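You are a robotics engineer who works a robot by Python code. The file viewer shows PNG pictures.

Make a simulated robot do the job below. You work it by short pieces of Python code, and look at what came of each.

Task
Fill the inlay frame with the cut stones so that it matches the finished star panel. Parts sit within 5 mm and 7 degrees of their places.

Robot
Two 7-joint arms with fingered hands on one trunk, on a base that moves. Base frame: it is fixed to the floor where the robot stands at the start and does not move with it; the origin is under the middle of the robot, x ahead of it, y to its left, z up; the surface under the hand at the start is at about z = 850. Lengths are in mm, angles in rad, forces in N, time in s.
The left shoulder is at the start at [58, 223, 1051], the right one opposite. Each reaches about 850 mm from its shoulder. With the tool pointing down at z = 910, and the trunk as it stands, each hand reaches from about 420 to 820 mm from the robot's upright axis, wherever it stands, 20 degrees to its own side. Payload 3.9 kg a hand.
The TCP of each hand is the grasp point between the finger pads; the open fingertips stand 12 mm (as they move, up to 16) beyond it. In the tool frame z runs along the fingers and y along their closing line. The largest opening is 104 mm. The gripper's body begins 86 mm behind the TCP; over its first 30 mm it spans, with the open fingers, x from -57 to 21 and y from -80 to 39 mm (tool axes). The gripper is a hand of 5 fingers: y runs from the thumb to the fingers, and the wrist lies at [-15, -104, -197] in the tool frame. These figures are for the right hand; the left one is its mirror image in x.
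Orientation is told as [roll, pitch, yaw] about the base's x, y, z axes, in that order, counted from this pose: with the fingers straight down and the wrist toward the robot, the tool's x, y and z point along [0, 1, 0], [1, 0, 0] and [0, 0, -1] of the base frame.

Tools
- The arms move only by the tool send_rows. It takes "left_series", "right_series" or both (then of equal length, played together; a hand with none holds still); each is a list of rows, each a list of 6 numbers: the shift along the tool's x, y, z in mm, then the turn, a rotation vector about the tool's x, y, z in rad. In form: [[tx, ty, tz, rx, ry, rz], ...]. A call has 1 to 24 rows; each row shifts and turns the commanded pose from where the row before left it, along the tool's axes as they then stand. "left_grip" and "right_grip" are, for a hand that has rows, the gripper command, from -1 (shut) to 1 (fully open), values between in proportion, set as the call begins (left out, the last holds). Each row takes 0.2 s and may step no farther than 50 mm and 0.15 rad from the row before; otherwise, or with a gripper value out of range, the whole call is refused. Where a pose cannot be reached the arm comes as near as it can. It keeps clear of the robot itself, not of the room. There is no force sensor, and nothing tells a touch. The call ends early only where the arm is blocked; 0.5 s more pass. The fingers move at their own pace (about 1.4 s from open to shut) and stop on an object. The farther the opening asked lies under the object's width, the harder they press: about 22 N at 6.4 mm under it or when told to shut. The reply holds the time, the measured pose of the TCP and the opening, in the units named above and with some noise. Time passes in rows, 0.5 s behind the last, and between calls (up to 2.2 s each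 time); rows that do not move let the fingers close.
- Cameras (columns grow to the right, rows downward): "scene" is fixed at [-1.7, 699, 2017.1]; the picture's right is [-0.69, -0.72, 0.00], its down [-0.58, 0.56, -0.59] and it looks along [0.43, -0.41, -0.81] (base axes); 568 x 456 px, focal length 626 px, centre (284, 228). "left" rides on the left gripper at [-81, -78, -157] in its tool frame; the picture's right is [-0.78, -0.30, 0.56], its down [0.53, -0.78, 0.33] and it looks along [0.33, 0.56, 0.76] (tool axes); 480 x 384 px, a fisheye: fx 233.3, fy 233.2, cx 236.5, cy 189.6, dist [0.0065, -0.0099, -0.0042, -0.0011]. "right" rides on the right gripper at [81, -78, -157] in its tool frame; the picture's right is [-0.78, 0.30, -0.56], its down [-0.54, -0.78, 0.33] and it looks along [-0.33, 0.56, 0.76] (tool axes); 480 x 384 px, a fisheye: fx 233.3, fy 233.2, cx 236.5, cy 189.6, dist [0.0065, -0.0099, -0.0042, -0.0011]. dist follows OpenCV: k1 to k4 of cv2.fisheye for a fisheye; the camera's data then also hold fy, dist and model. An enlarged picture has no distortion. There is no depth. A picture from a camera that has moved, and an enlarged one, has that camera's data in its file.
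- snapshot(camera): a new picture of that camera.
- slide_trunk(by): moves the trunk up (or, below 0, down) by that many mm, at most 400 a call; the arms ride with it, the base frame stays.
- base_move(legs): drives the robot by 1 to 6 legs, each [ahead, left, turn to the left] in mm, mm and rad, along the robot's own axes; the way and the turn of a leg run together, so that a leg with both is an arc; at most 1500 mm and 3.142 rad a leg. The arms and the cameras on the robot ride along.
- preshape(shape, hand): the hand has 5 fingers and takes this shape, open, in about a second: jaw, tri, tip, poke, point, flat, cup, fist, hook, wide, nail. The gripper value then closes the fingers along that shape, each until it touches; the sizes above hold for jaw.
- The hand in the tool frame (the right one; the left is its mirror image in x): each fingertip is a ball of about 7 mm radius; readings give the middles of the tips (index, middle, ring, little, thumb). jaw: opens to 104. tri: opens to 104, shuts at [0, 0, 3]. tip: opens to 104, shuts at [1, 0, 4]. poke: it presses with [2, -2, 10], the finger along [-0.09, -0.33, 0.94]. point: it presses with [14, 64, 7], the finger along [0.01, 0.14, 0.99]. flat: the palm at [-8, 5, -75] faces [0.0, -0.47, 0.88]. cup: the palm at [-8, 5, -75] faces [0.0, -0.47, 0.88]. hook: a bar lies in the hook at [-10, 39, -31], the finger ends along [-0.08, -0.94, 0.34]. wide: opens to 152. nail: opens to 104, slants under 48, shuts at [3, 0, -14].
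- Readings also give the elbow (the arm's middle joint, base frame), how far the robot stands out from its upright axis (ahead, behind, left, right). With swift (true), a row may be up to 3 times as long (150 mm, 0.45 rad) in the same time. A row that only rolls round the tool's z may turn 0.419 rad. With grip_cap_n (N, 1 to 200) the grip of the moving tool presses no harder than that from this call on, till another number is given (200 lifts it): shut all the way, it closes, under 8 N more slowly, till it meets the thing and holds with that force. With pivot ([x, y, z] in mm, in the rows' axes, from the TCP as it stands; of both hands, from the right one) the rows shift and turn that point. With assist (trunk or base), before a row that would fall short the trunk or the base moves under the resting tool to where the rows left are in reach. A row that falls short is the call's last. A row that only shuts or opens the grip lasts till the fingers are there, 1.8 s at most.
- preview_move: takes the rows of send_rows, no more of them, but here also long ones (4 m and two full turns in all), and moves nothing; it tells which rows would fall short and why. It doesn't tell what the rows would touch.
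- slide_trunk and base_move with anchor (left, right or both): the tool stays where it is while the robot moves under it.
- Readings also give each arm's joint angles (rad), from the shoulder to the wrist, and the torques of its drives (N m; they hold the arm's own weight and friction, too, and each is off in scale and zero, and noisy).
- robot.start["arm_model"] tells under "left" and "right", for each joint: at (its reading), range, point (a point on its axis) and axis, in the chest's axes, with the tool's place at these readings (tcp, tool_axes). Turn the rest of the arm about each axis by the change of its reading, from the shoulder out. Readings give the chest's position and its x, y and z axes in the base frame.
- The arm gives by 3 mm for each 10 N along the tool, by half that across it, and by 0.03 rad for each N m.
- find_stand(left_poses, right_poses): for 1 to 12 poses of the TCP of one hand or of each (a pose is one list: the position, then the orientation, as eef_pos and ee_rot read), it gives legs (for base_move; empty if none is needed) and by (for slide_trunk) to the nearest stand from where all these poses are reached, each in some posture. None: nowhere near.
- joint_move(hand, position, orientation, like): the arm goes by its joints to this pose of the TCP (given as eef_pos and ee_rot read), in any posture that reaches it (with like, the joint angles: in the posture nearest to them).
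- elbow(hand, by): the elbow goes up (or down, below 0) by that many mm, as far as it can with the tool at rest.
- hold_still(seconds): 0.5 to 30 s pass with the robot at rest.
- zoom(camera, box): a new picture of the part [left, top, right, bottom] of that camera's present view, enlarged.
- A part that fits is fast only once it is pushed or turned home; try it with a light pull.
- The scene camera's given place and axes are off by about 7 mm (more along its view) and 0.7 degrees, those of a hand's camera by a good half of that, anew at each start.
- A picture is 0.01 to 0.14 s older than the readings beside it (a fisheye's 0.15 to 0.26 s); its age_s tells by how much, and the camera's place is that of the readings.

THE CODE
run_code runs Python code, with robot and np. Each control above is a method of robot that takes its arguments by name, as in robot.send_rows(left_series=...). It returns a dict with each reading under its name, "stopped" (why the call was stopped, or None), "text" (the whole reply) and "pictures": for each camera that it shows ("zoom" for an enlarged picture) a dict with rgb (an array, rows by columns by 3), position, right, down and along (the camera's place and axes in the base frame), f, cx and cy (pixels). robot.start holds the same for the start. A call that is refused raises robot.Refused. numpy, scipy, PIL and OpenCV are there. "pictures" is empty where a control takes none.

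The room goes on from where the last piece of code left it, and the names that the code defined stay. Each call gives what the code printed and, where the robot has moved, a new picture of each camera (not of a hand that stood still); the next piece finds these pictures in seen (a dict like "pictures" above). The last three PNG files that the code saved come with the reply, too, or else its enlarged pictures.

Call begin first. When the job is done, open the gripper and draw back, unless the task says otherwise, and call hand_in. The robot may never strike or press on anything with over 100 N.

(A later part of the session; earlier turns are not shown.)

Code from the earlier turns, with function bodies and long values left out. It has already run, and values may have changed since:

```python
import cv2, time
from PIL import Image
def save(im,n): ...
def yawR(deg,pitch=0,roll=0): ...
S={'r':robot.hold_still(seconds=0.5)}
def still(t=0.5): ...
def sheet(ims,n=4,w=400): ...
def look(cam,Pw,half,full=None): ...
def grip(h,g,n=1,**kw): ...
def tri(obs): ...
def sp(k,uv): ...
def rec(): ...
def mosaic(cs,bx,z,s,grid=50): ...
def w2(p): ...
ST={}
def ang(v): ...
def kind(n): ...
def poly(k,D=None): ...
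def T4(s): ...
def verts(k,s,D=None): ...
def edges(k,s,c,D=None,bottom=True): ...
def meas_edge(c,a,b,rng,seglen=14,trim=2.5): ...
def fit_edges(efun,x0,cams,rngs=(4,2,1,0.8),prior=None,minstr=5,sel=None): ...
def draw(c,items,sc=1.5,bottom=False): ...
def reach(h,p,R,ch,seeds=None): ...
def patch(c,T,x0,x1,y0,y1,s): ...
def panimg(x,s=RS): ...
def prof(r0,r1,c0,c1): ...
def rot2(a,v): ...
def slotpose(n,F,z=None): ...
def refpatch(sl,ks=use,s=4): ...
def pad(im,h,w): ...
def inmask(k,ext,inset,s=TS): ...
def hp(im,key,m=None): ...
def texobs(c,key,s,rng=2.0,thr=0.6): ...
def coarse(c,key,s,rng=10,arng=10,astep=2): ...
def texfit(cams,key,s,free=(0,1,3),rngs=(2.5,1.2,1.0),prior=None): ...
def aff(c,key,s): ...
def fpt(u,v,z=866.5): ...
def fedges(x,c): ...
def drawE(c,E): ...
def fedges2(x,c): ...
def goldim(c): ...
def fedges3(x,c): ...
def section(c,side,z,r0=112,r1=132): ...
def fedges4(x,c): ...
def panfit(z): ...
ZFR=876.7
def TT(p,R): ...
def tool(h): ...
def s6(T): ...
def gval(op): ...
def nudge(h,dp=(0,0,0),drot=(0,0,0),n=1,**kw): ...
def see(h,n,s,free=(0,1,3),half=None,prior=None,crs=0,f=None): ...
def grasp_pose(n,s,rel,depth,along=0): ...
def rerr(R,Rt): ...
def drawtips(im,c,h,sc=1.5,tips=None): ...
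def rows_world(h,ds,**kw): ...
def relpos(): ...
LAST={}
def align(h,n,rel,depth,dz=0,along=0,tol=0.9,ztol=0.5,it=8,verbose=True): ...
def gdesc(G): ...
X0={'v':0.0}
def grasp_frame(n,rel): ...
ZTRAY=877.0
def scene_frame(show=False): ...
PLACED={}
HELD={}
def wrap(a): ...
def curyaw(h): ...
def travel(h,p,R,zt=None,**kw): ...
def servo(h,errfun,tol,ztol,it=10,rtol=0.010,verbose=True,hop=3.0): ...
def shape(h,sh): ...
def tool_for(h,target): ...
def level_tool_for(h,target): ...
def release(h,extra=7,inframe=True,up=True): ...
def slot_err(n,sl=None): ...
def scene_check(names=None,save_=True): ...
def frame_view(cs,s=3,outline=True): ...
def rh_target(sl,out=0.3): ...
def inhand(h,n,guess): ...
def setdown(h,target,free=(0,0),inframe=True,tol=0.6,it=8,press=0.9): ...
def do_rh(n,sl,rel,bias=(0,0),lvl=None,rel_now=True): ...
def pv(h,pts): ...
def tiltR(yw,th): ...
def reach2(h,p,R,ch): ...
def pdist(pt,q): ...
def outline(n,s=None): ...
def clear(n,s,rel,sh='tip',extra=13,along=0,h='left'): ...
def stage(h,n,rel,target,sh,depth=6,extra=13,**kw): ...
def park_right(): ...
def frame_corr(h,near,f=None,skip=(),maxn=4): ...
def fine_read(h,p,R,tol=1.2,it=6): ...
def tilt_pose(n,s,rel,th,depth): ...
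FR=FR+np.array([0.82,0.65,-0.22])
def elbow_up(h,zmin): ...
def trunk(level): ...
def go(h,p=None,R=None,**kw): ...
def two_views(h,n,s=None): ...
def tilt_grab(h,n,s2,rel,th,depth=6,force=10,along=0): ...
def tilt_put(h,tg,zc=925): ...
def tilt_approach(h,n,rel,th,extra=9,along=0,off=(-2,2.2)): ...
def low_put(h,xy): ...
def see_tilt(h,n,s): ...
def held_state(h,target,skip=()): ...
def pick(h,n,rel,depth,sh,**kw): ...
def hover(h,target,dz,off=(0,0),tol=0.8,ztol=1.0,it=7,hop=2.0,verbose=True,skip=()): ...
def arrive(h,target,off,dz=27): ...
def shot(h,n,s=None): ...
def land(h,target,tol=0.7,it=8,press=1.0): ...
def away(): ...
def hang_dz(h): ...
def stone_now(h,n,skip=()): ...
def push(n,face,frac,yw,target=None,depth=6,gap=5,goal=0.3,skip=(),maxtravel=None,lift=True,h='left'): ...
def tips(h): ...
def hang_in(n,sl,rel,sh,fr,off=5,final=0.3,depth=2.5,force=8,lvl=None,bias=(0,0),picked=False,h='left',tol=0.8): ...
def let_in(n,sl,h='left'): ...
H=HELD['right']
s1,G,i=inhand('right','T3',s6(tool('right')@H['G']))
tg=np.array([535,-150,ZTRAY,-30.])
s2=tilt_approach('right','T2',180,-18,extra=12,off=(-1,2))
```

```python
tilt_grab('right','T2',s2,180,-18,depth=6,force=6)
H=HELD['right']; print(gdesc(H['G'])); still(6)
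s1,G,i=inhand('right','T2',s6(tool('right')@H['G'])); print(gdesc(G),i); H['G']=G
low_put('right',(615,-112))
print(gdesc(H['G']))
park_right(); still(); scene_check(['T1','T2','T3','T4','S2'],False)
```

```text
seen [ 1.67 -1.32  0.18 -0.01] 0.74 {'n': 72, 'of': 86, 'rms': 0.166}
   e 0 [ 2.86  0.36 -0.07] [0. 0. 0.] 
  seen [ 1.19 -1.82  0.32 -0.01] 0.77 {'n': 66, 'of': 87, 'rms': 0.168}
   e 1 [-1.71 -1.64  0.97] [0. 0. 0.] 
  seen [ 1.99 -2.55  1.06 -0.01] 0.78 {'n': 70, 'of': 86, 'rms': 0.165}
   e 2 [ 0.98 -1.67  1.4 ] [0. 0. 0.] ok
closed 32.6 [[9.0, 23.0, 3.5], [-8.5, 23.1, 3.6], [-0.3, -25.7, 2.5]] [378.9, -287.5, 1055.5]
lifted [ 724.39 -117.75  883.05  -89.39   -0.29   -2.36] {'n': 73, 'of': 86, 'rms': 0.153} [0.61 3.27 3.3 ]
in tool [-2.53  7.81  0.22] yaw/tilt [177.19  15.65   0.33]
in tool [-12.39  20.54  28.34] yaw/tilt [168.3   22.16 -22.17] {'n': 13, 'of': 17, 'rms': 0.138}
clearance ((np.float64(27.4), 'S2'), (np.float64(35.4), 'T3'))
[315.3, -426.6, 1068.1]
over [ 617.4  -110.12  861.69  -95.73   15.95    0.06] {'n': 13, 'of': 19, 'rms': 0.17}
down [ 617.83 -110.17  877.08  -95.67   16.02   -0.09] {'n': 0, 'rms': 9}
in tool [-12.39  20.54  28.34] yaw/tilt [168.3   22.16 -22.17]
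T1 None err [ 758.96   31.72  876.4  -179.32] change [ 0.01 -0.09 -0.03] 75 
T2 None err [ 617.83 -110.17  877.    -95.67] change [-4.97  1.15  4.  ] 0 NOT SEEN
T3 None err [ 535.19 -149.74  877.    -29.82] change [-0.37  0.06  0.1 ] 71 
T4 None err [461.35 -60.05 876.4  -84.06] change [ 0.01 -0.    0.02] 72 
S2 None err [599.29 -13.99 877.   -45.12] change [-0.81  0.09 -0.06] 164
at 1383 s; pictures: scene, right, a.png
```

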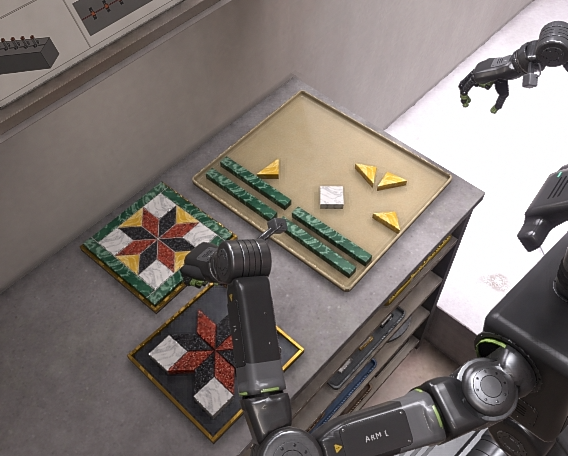

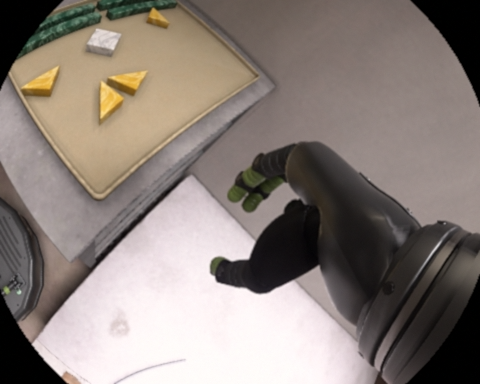

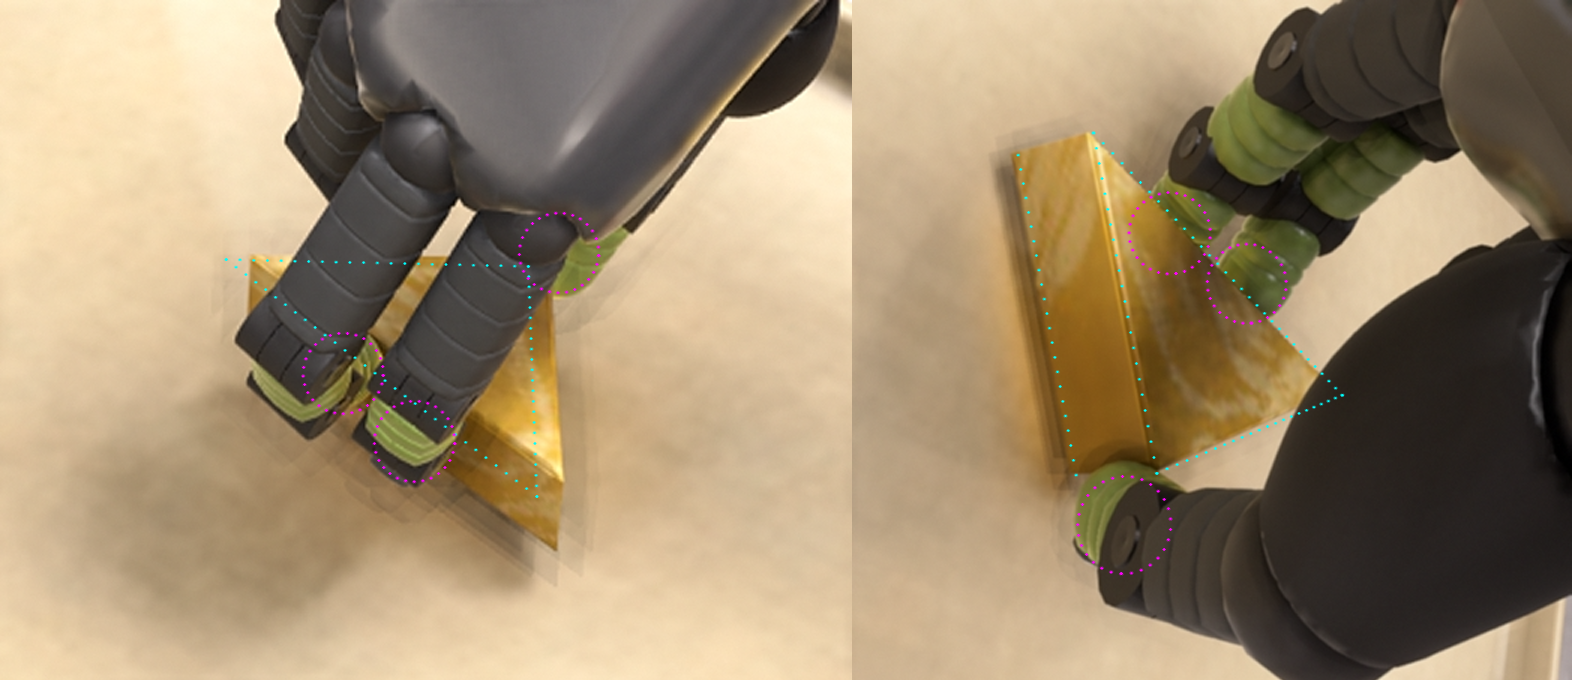

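```python
import glob,os
def find(n,xy,cam='scene',rng=25):
    z=look(cam,np.r_[xy,877],85)
    best=max([coarse(z,n[0],np.array([xy[0],xy[1],876.4,a]),rng,14,4) for a in range(-180,180,30)],key=lambda t:t[1])
    s,q=coarse(z,n[0],best[0],3,3,1); s,i=texfit([z],n,s); print(n,s,round(q,2),i); return s,z
s,z=find('T2',(595,-125)); ST['T2']=s
fs=sorted(glob.glob('*_zoom.png'),key=lambda f:int(f.split('_')[0]))[-12:]
save(sheet([np.array(Image.open(f).convert('RGB')) for f in fs[:8]]+[draw(z,[('T',s)],1)],3,450),'a.png')
```

```text
T2 [ 590.16 -131.86  876.4  -102.36] 0.87 {'n': 83, 'of': 87, 'rms': 0.172}
at 1383 s; pictures: a.png
```

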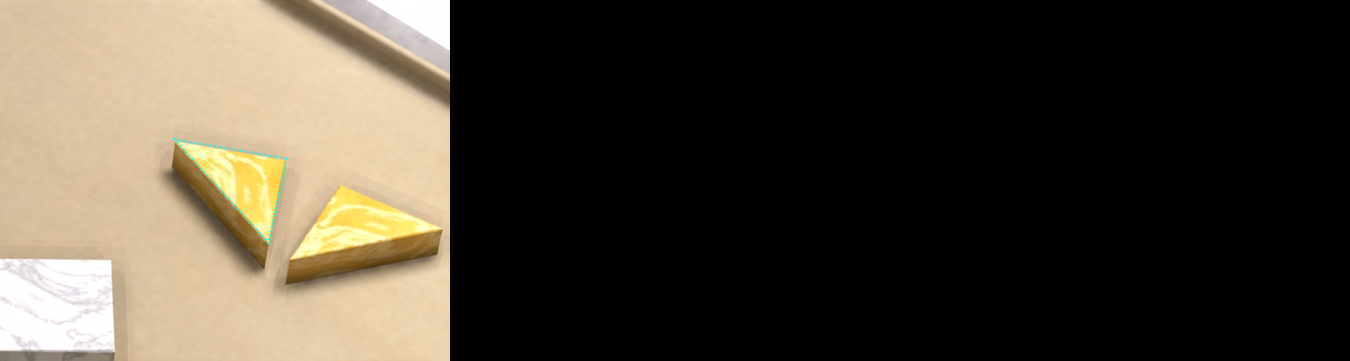

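```python
_inhand=inhand
def inhand(h,n,guess):
    s,G,i=_inhand(h,n,guess)
    if i['n']<25 or np.linalg.norm(s[:3]-guess[:3])>9: raise RuntimeError('unsure of the held stone %s %s'%(i,s-np.r_[guess,0,0][:6]))
    return s,G,i
hang_in('S2','Ss3',90,'tri',(1,-1),off=4,bias=(-0.3,-1.1))
let_in('S2','Ss3'); away(); scene_check()
```

```text
e 0 [1.86 0.15 0.7 ] [-0.45  0.2  -0.38] ok
   e 5 [ 0.33 -0.33 -0.4 ] [-0.24 -0.08 -0.34] ok
picked S2 in tool [ 2.31 -2.02 -1.32] yaw/tilt [-90.    -0.86   1.17] (was z 1.2) {'n': 118, 'of': 173, 'rms': 0.174} open 48.8
   e 2 [ 0.46 -1.    0.3 ] [0.   0.   0.82] ok
   refs [('K2', [0.5, -0.8]), ('R2', [0.6, -0.9]), ('R1', [0.6, -0.7]), ('K3', [0.4, -1.0])] tilt [-0.21  0.98]
in tool [-0.06 -0.17  0.85] yaw/tilt [-90.03  -0.16   0.59]
hang 10.894748866207351
   e 1 [-0.58 -0.93 -0.64] [0.   0.   0.25] ok
   refs [('K2', [-0.4, 0.5]), ('R2', [-0.4, 0.3]), ('R1', [-0.4, 0.5]), ('K3', [-0.4, 0.6])] tilt [0.22 0.81]
   e 0 [-0.53  0.93 -0.6 ] [0.   0.   0.35] 
   e 1 [-0.96 -0.54  0.87] [0.   0.   0.42] 
   e 2 [ 0.7   0.95 -1.26] [0.   0.   0.28] 
   e 3 [ 0.05  0.21 -0.76] [0.   0.   0.29] ok
   refs [('K2', [0.6, 1.1]), ('R2', [0.8, 1.2]), ('R1', [0.5, 1.1]), ('K3', [0.8, 1.5])] tilt [-0.02  0.7 ]
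hanging at [-0.07 -1.61 -0.29] 11.156679433302543
released S2 moved [ 1.36 -0.2   0.    2.56] {'n': 147, 'of': 205, 'rms': 0.184} [('R2', [0.6, 1.0]), ('K2', [0.6, 1.1]), ('R1', [0.4, 1.1]), ('K3', [0.7, 1.4])]
lies [557.34 374.39 878.   -84.13  -0.14   0.53] {'n': 146, 'of': 206, 'rms': 0.158} [ 1.28 -1.89  2.27]
K3 Ks0 err [ 0.12  0.99 -0.91] change [0.   0.02 0.05] 139 
R3 Rs1 err [-0.96  0.07  0.51] change [-0.   -0.    0.01] 153 
K1 Ks2 err [-0.07 -0.25  0.06] change [ 0.03  0.02 -0.05] 136 
R4 Rs3 err [ 0.1   0.79 -0.36] change [0. 0. 0.] 130 
K4 Ks4 err [-0.2   0.44  0.02] change [ 0.01 -0.03 -0.09] 127 
R1 Rs5 err [1.2  0.9  0.36] change [-0.    0.   -0.01] 146 
K2 Ks6 err [ 0.5  -0.9  -0.23] change [-0.03 -0.02 -0.04] 125 
R2 Rs7 err [ 0.63 -0.87 -0.42] change [-0.03  0.28  0.67] 146 
S1 Ss0 err [-1.89  0.65  1.1 ] change [ 0.01  0.01 -0.01] 182 
S3 Ss1 err [ 0.37  0.97 -1.14] change [ 0.01  0.01 -0.01] 182 
S4 Ss2 err [ 0.3   0.18 -2.27] change [-0.02  0.1   0.01] 159 
S2 Ss3 err [ 1.03 -1.78  2.41] change [-0.26  0.1   0.14] 163
at 1434 s; pictures: scene, left, a.png, frame.png
```

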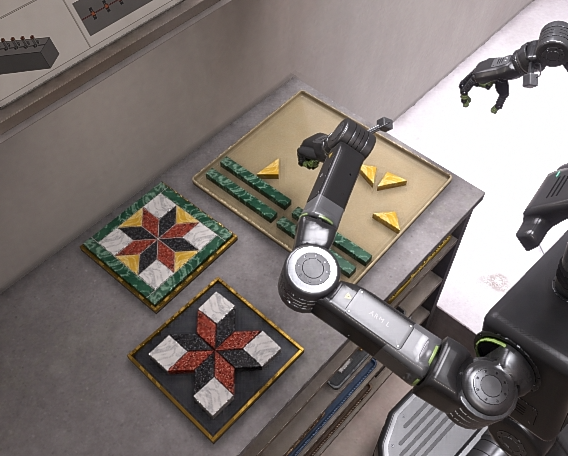

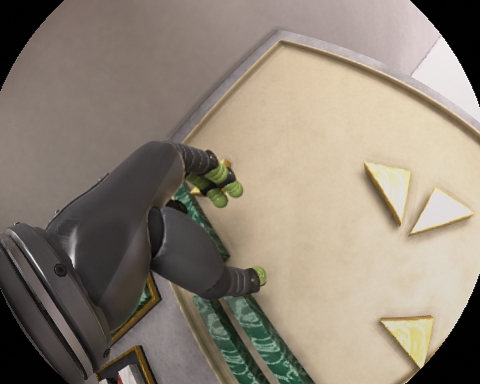

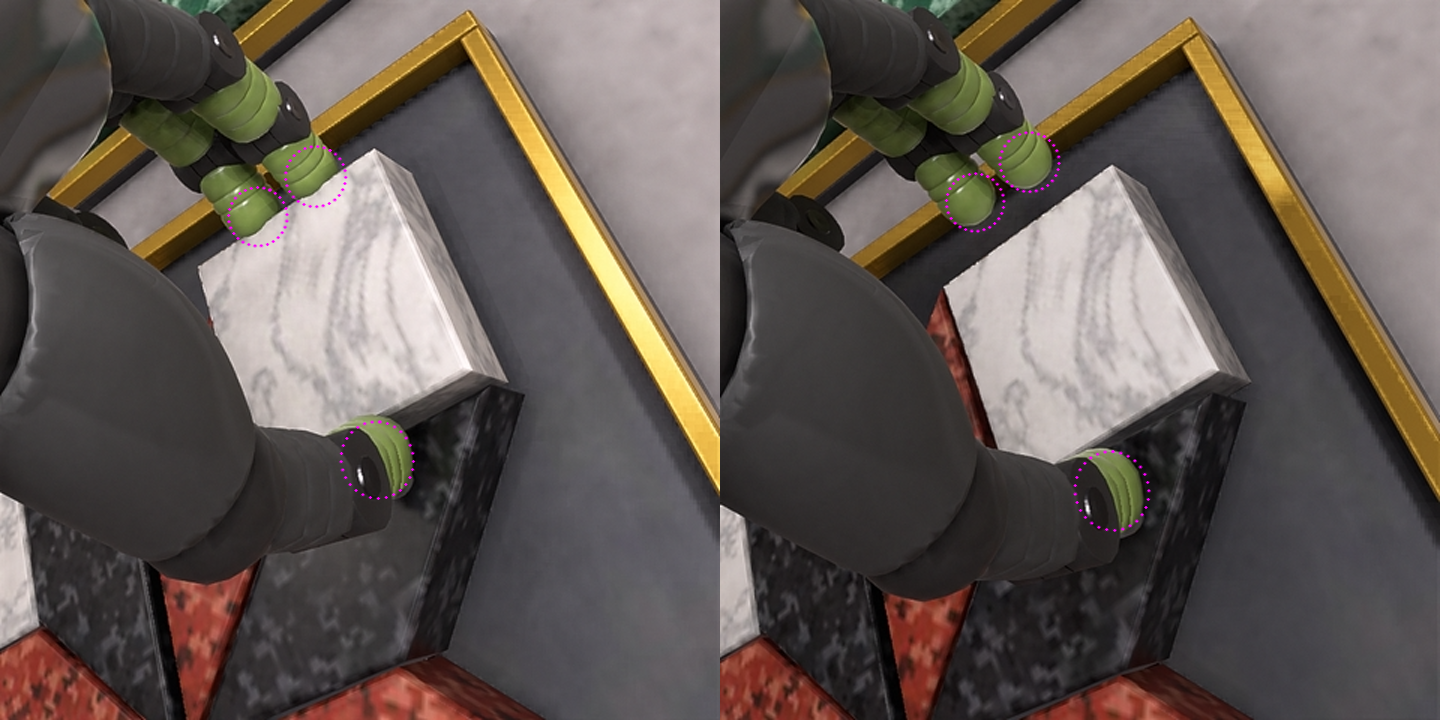

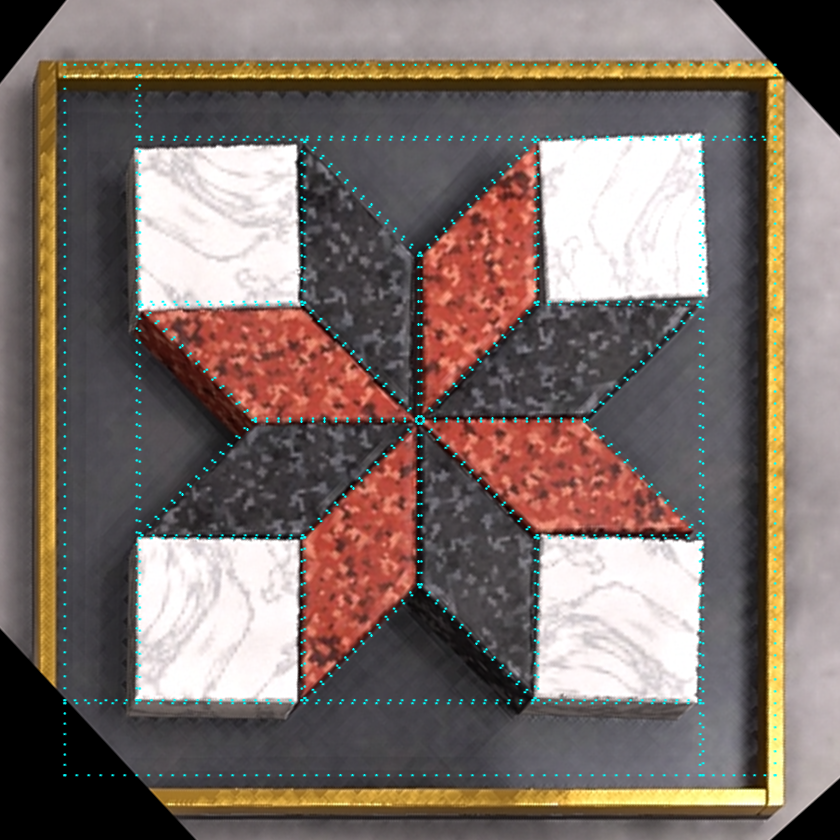

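```python
X0['h']='left'
for n,rel in [('T2',0),('T3',0),('T4',0)]:
    p,R,w=grasp_pose(n,ST[n],rel,3); print(n,round(wrap(ST[n][3]+rel)),clear(n,ST[n],rel,'tri',18),pv('left',[(np.r_[p[:2],940],R),(p,R)])[:120])
_pick2=pick
def pick(h,n,rel,depth,sh,**kw):
    if n[0]=='T': kw.setdefault('extra',17)
    _pick2(h,n,rel,depth,sh,**kw)
hang_in('T4','Ts2',0,'tri',(-1,0),off=6,final=0.5,depth=2.8,force=7)
save(LAST['im0'],'a.png')
```

```text
T2 -102 ((np.float64(10.0), 'T3'), (np.float64(12.4), 'T3')) every row is in reach
T3 -30 ((np.float64(5.5), 'T2'), (np.float64(12.4), 'T2')) every row is in reach
T4 -84 ((np.float64(59.4), 'T3'), (np.float64(77.6), 'T3')) every row is in reach
   e 0 [ 0.43 -1.18 -2.3 ] [-0.11 -0.07  0.39] ok
   e 7 [ 1.57 -0.45 -0.2 ] [-0.11 -0.07  0.44] 
picked T4 in tool [-0.06 -3.08 -1.49] yaw/tilt [0.72 0.25 0.74] (was z 1.2) {'n': 65, 'of': 82, 'rms': 0.191} open 28.7
   e 0 [-0.5   0.77 -1.71] [0.   0.   0.74] ok
   refs [('K4', [-0.1, -0.4]), ('S4', [-0.3, -0.3]), ('K1', [-0.1, -0.4]), ('R1', [-0.3, -0.2])] tilt [3.19 2.19]
in tool [ 1.09 -2.16 -2.21] yaw/tilt [-0.53  3.31  1.89]
hang 14.304748742477774
   e 2 [-1.05 -0.53  1.02] [ 0.    0.   -0.18] ok
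   refs [('K4', [0.8, -0.7]), ('R4', [0.8, -0.1]), ('S4', [0.8, -0.9]), ('R1', [0.8, -0.7])] tilt [ 2.41 -0.52]
   e 0 [-0.55 -0.32  1.14] [ 0.    0.   -0.17] 
   e 1 [-0.44 -0.83  0.82] [ 0.    0.   -0.13] 
   e 2 [ 0.24  0.4  -0.75] [ 0.    0.   -0.27] ok
   refs [('K4', [0.2, -0.3]), ('R4', [0.1, -0.3]), ('S4', [0.3, -0.2]), ('R1', [0.1, -0.1])] tilt [2.15 0.83]
hanging at [-0.77 -0.38  0.27] 14.550303763814782
at 1475 s; pictures: scene, left, a.png
```

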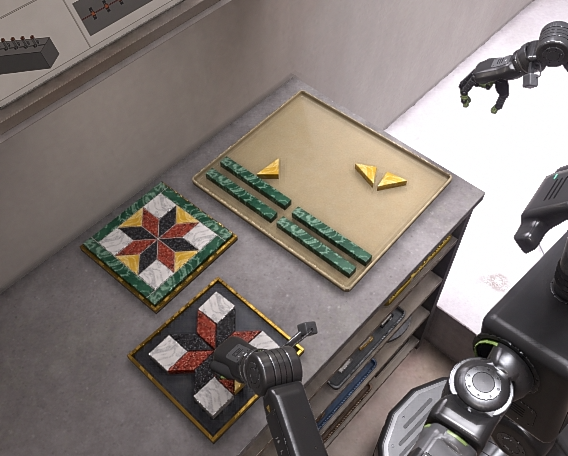

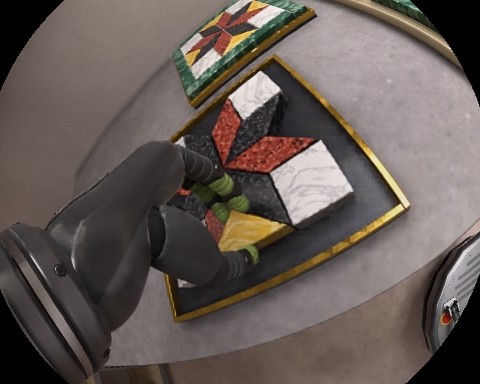

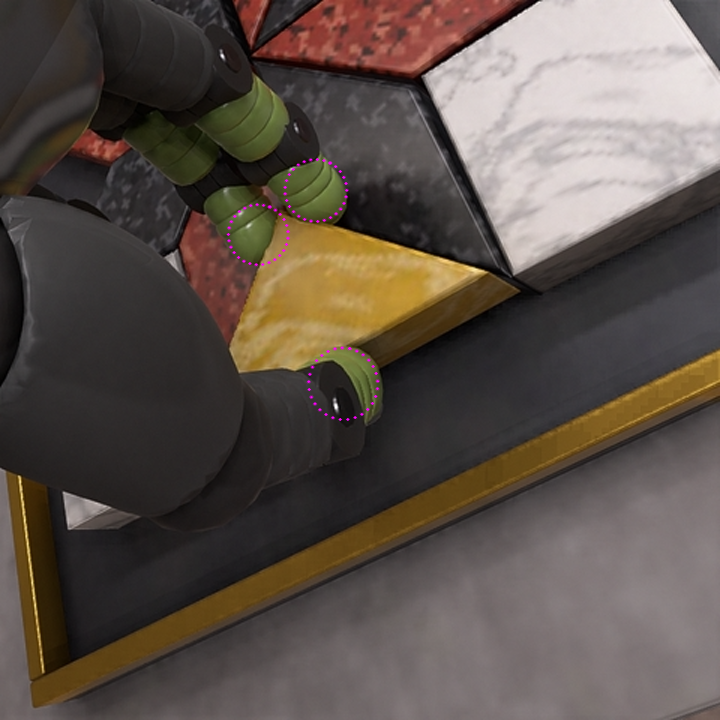

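```python
print(gdesc(HELD['left']['G']),HELD['left']['dz'],HELD['left']['bias'])
t=slotpose('Ts2',FR,ZFR); fr=rot2(FR[2],(-1,0))
nudge('left',(0,0,-3.5),n=3); still(); hover('left',t,10.3,fr*0.5,tol=0.9,ztol=1.0,it=5,hop=1.5)
s=LAST['s6']; ST['T4']=np.r_[s[:2],ZFR,s[3]]; print(slot_err('T4','Ts2'),s[2]-ZFR,gdesc(HELD['left']['G'])); LAST['im0']=shot('left','T4')
def let_in(n,sl,h='left'):
    release(h,extra=10 if n[0]=='T' else 7,up=False); PLACED[n]=sl
    s,i,z=see(h,n,np.r_[ST[n],0,0],(0,1,2,3,4,5)); print('lies',s,i,slot_err(n))
    save(np.hstack([LAST['im0'],shot(h,n)]),'a.png')
    nudge(h,(0,0,20),n=3)
let_in('T4','Ts2'); away(); scene_check()
```

```text
in tool [ 0.51 -3.55  0.65] yaw/tilt [0.48 2.2  0.53] 0.13521118114704223 -0.09464782680292955
   e 0 [ 0.75  0.14 -0.5 ] [ 0.    0.   -0.16] ok
   refs [('K4', [-0.2, -0.4]), ('R4', [-0.3, -0.3]), ('S4', [-0.3, -0.3]), ('R1', [-0.5, -0.2])] tilt [2.15 0.53]
[-1.26 -0.1   0.16] 10.798673173021484 in tool [ 0.55 -2.04  1.3 ] yaw/tilt [0.38 2.17 0.23]
released T4 moved [1.98 0.44 0.   0.13] {'n': 73, 'of': 84, 'rms': 0.171} [('K4', [-0.3, -0.5]), ('R4', [-0.5, -0.5]), ('S4', [-0.5, -0.4]), ('R1', [-0.7, -0.3])]
lies [405.35 433.13 876.38   4.11   0.94   0.49] {'n': 76, 'of': 85, 'rms': 0.172} [0.74 0.22 0.3 ]
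K3 Ks0 err [ 0.12  0.99 -0.91] change [-0.  0. -0.] 140 
R3 Rs1 err [-0.96  0.07  0.51] change [0.   0.   0.01] 154 
K1 Ks2 err [-0.07 -0.25  0.13] change [-0.    0.    0.08] 137 
R4 Rs3 err [ 0.1   0.78 -0.36] change [ 0.01 -0.01  0.  ] 131 
K4 Ks4 err [-0.12  0.35  0.24] change [ 0.09 -0.08  0.22] 128 
R1 Rs5 err [1.19 0.89 0.35] change [-0.   -0.   -0.01] 144 
K2 Ks6 err [ 0.49 -0.89 -0.21] change [-0.01 -0.    0.02] 129 
R2 Rs7 err [ 0.52 -0.88 -0.43] change [-0.11 -0.02 -0.01] 146 
S1 Ss0 err [-1.9   0.65  1.1 ] change [-0. -0.  0.] 184 
S3 Ss1 err [ 0.36  0.97 -1.15] change [-0.01 -0.   -0.01] 180 
S4 Ss2 err [ 0.3   0.19 -2.32] change [-0.    0.01 -0.05] 159 
S2 Ss3 err [ 1.03 -1.78  2.42] change [-0.01 -0.    0.01] 162 
T4 Ts2 err [0.69 0.29 0.3 ] change [-0.06  0.06  0.  ] 70
at 1486 s; pictures: scene, left, a.png, frame.png
```

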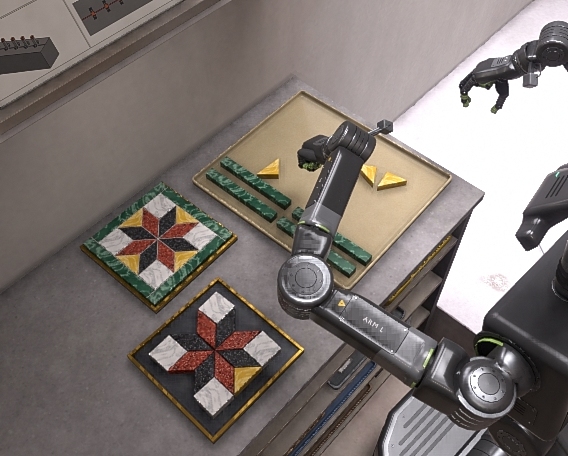

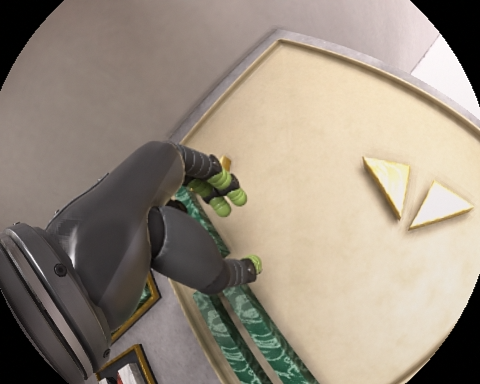

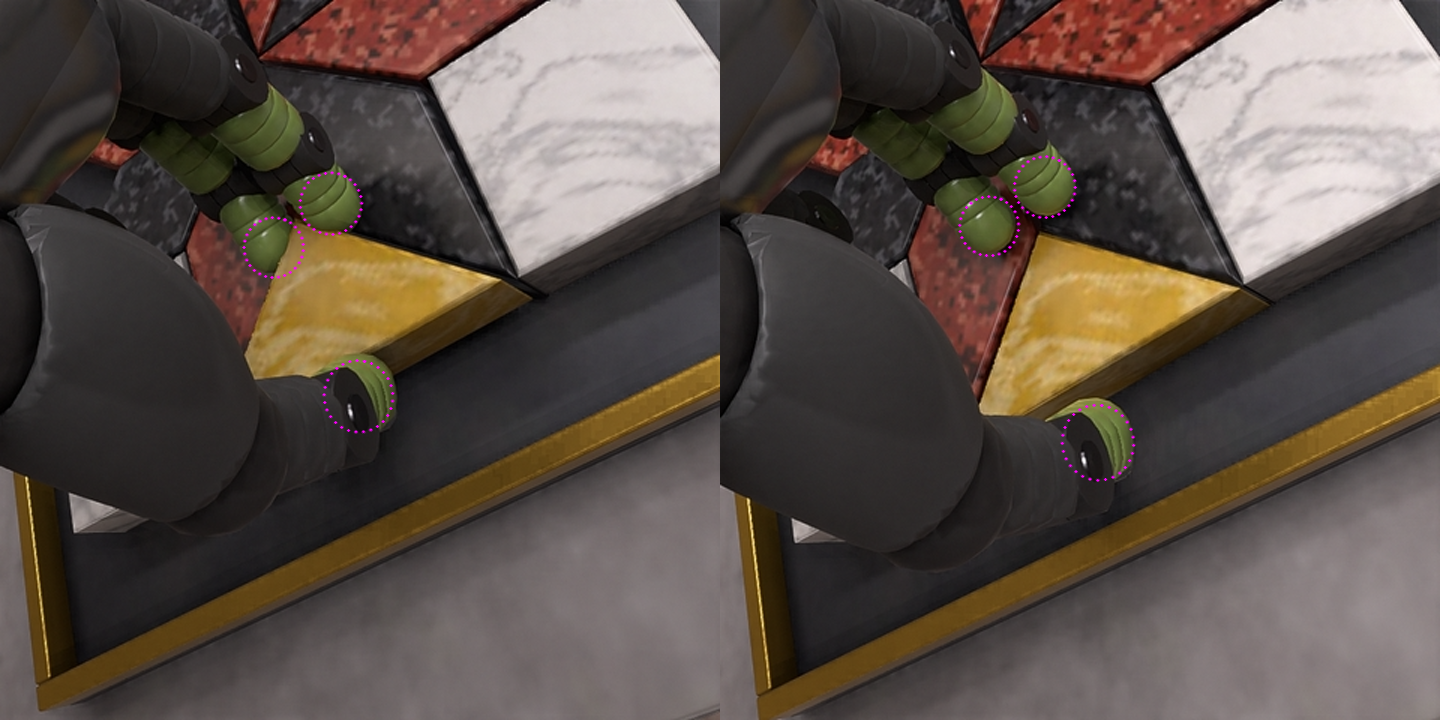

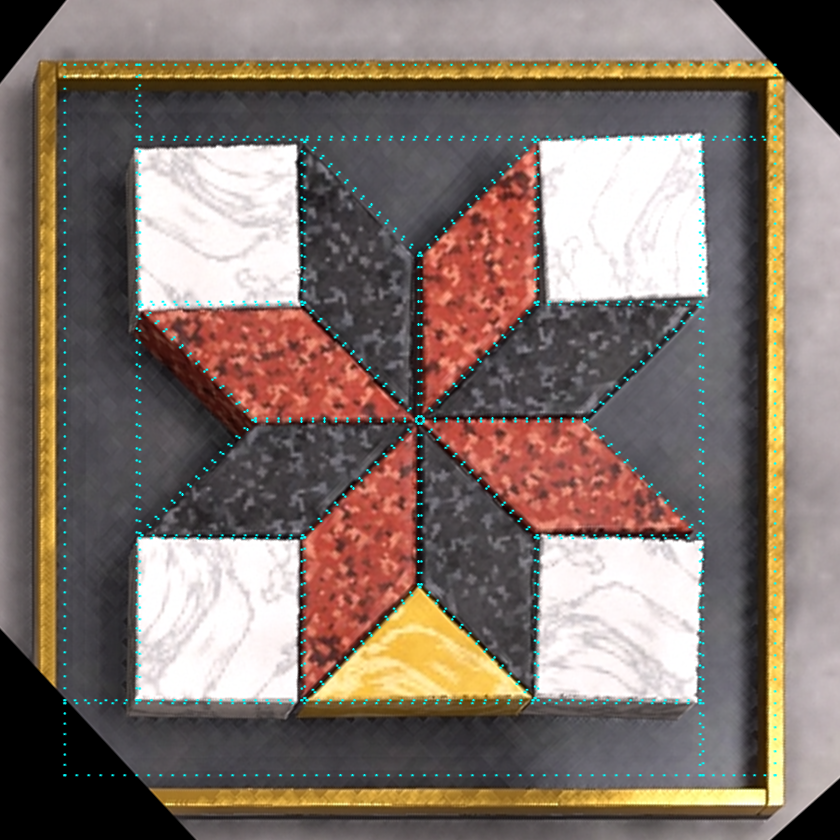

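```python
def hang_dz(h): return 10.0
trunk(70)
t=slotpose('Ts1',FR,ZFR)
print(pv('left',[((540,300,940),yawR(-40)),(np.r_[t[:2],930],yawR(-86.5)),(np.r_[t[:2],888],yawR(-86.5))]))
t2=slotpose('Bs1',FR,ZFR); print(pv('left',[((540,300,940),yawR(-40)),(np.r_[t2[:2],930],yawR(-86.5)),(np.r_[t2[:2],888],yawR(-86.5))]))
travel('left',np.r_[t[:2],930],yawR(-86.5),zt=930); print(S['r']['left_joint angles'],S['r']['left_elbow'])
go('left',np.r_[t[:2],905],yawR(-86.5),step=15); still(); print(S['r']['left_joint angles'],S['r']['left_elbow'])
```

```text
every row is in reach
every row is in reach
[1.288, 0.955, -0.623, 0.698, 1.58, -1.972, -1.735] [227.1, 481.2, 1070.1]
[1.23, 0.951, -0.614, 0.702, 1.583, -1.93, -1.759] [222.5, 481.9, 1063.2]
at 1495 s; pictures: scene, right, left
```

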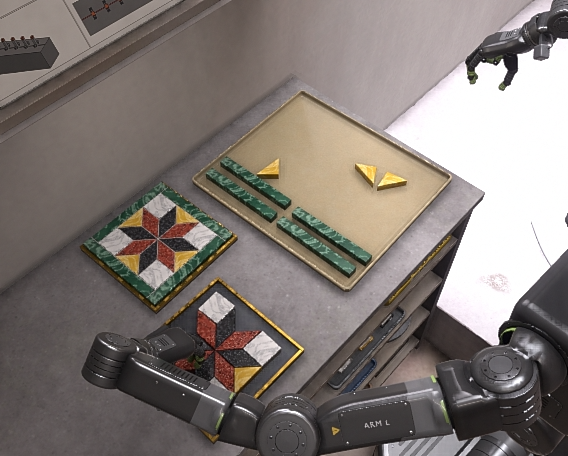

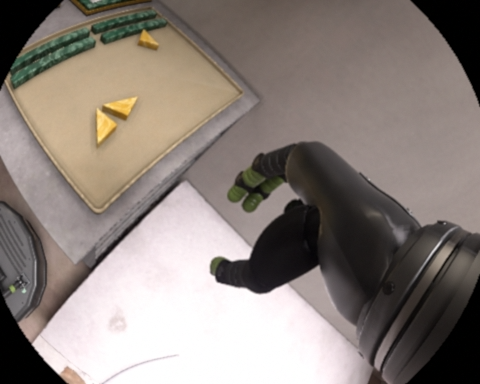

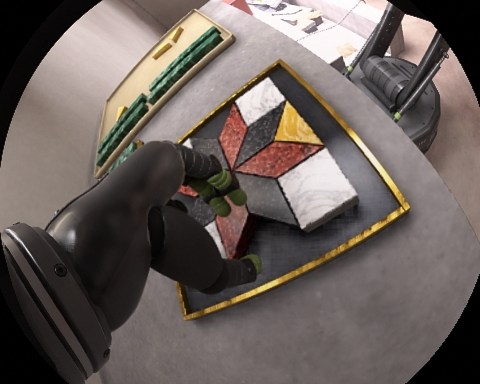

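```python
travel('left',np.r_[560,100,1020],yawR(-60),zt=935); go('left',(560,60,1020),yawR(-70)); trunk(0); print(S['r']['left_elbow'],S['r']['right_elbow'])
ZTRAV=932
hang_in('T2','Ts1',0,'tri',(0,1),off=6,final=1.0,depth=2.8,force=7,lvl=70,bias=(-0.4,0))
print(S['r']['left_joint angles'],S['r']['left_elbow']); save(LAST['im0'],'a.png')
```

```text
[355.6, 335.1, 972.4] [176.7, -521.7, 1000.2]
   e 0 [ 1.11 -0.47 -2.7 ] [-0.09 -0.16 -0.06] ok
   e 7 [ 0.02 -0.21  0.  ] [-0.28 -0.23  0.01] ok
picked T2 in tool [ 1.13 -0.57  3.18] yaw/tilt [1.67 0.71 0.51] (was z 0.2) {'n': 75, 'of': 83, 'rms': 0.171} open 24.8
Traceback (most recent call last):
  File "code44", line 17, in servo
    e,er=errfun(); B.append(e+cum)
         ~~~~~~^^
  File "code72", line 13, in ef
    s=held_state(h,target,skip); return np.r_[target[:2]+off-s[:2],target[2]+dz-s[2]],np.array([0,0,np.radians(wrap(target[3]-s[3]))])
  File "code72", line 3, in held_state
    H=HELD[h]; f=snap(h); s,G,i=inhand(h,H['n'],s6(tool(h)@H['G'])); assert i['n']>12,i; H['G']=G
                                ~~~~~~^^^^^^^^^^^^^^^^^^^^^^^^^^^^^
  File "code89", line 5, in inhand
    if i['n']<25 or np.linalg.norm(s[:3]-guess[:3])>9: raise RuntimeError('unsure of the held stone %s %s'%(i,s-np.r_[guess,0,0][:6]))
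                                                       ^^^^^^^^^^^^^^^^^^^^^^^^^^^^^^^^^^^^^^^^^^^^^^^^^^^^^^^^^^^^^^^^^^^^^^^^^^^^^^^
RuntimeError: unsure of the held stone {'n': 0, 'rms': 9} [0. 0. 0. 0. 0. 0.]
at 1541 s; pictures: scene, left, 4088_zoom.png, 4090_zoom.png, 4111_zoom.png
```

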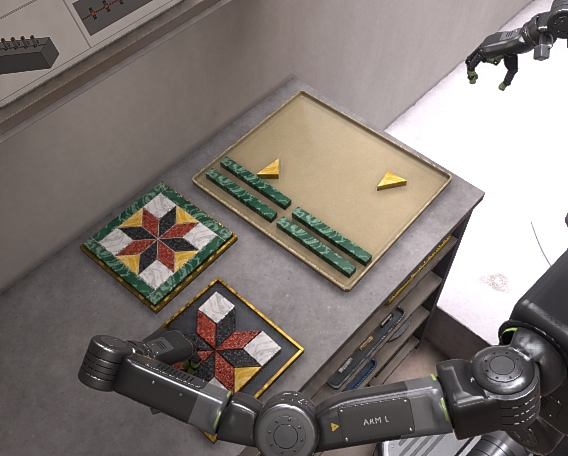

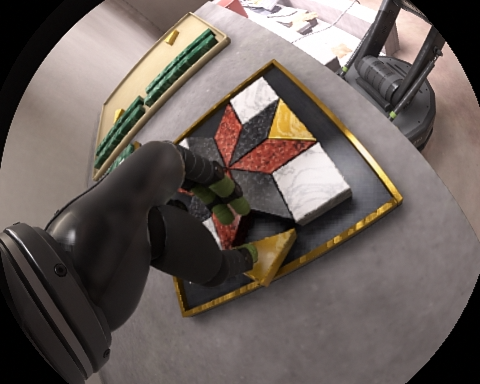

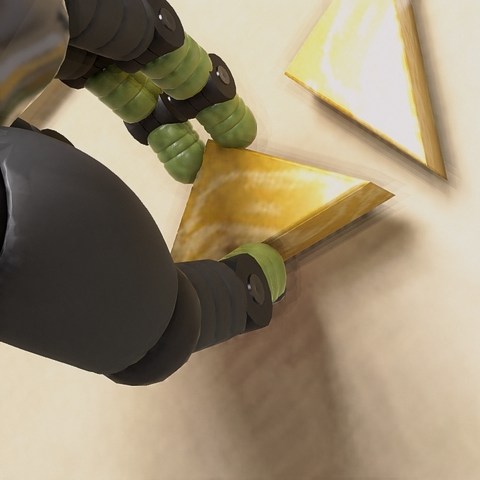

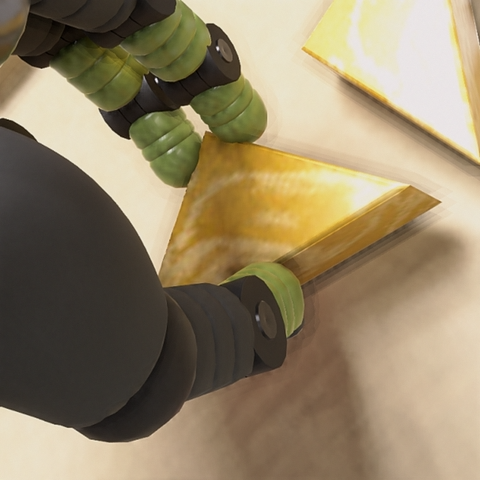

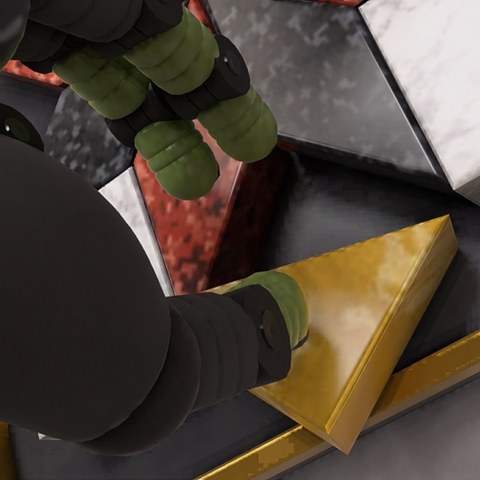

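```python
HELD.pop('left',None)
nudge('left',(0,0,25),n=3); grip('left',gval(60))
travel('left',np.r_[540,600,960],yawR(-20),zt=935); still()
zh=look('left',fpt(0,110,872),70)
travel('left',np.r_[600,150,1000],yawR(-10),zt=960); still()
zs=look('scene',fpt(0,110,872),55); scene_check()
save(np.hstack([cv2.resize(zh['rgb'],(684,684),interpolation=cv2.INTER_CUBIC),draw(zs,[])]),'a.png')
```

```text
K3 Ks0 err [ 0.13  0.98 -0.9 ] change [ 0.01 -0.01  0.02] 139 
R3 Rs1 err [-0.82  0.07  0.5 ] change [ 0.13  0.01 -0.01] 153 
K1 Ks2 err [-0.58 -0.21 -0.07] change [-0.51  0.01 -0.21] 138 
R4 Rs3 err [ 0.09  0.78 -0.36] change [-0.02 -0.   -0.01] 128 
K4 Ks4 err [-0.12  0.34  0.22] change [ 0.   -0.01 -0.02] 126 
R1 Rs5 err [1.2  0.9  0.33] change [ 0.    0.01 -0.02] 143 
K2 Ks6 err [ 0.51 -0.88 -0.18] change [0.02 0.01 0.03] 126 
R2 Rs7 err [ 0.62 -0.87 -0.42] change [0.11 0.02 0.01] 148 
S1 Ss0 err [-1.9   0.65  1.13] change [0.   0.   0.03] 180 
S3 Ss1 err [ 0.35  0.97 -1.15] change [-0.  0.  0.] 180 
S4 Ss2 err [ 0.27  0.31 -2.41] change [-0.03  0.12 -0.09] 46 
S2 Ss3 err [ 1.   -1.78  2.41] change [-0.03  0.   -0.02] 162 
T4 Ts2 err [0.69 0.26 0.26] change [ 0.   -0.03 -0.05] 71
at 1553 s; pictures: scene, left, frame.png, a.png
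```

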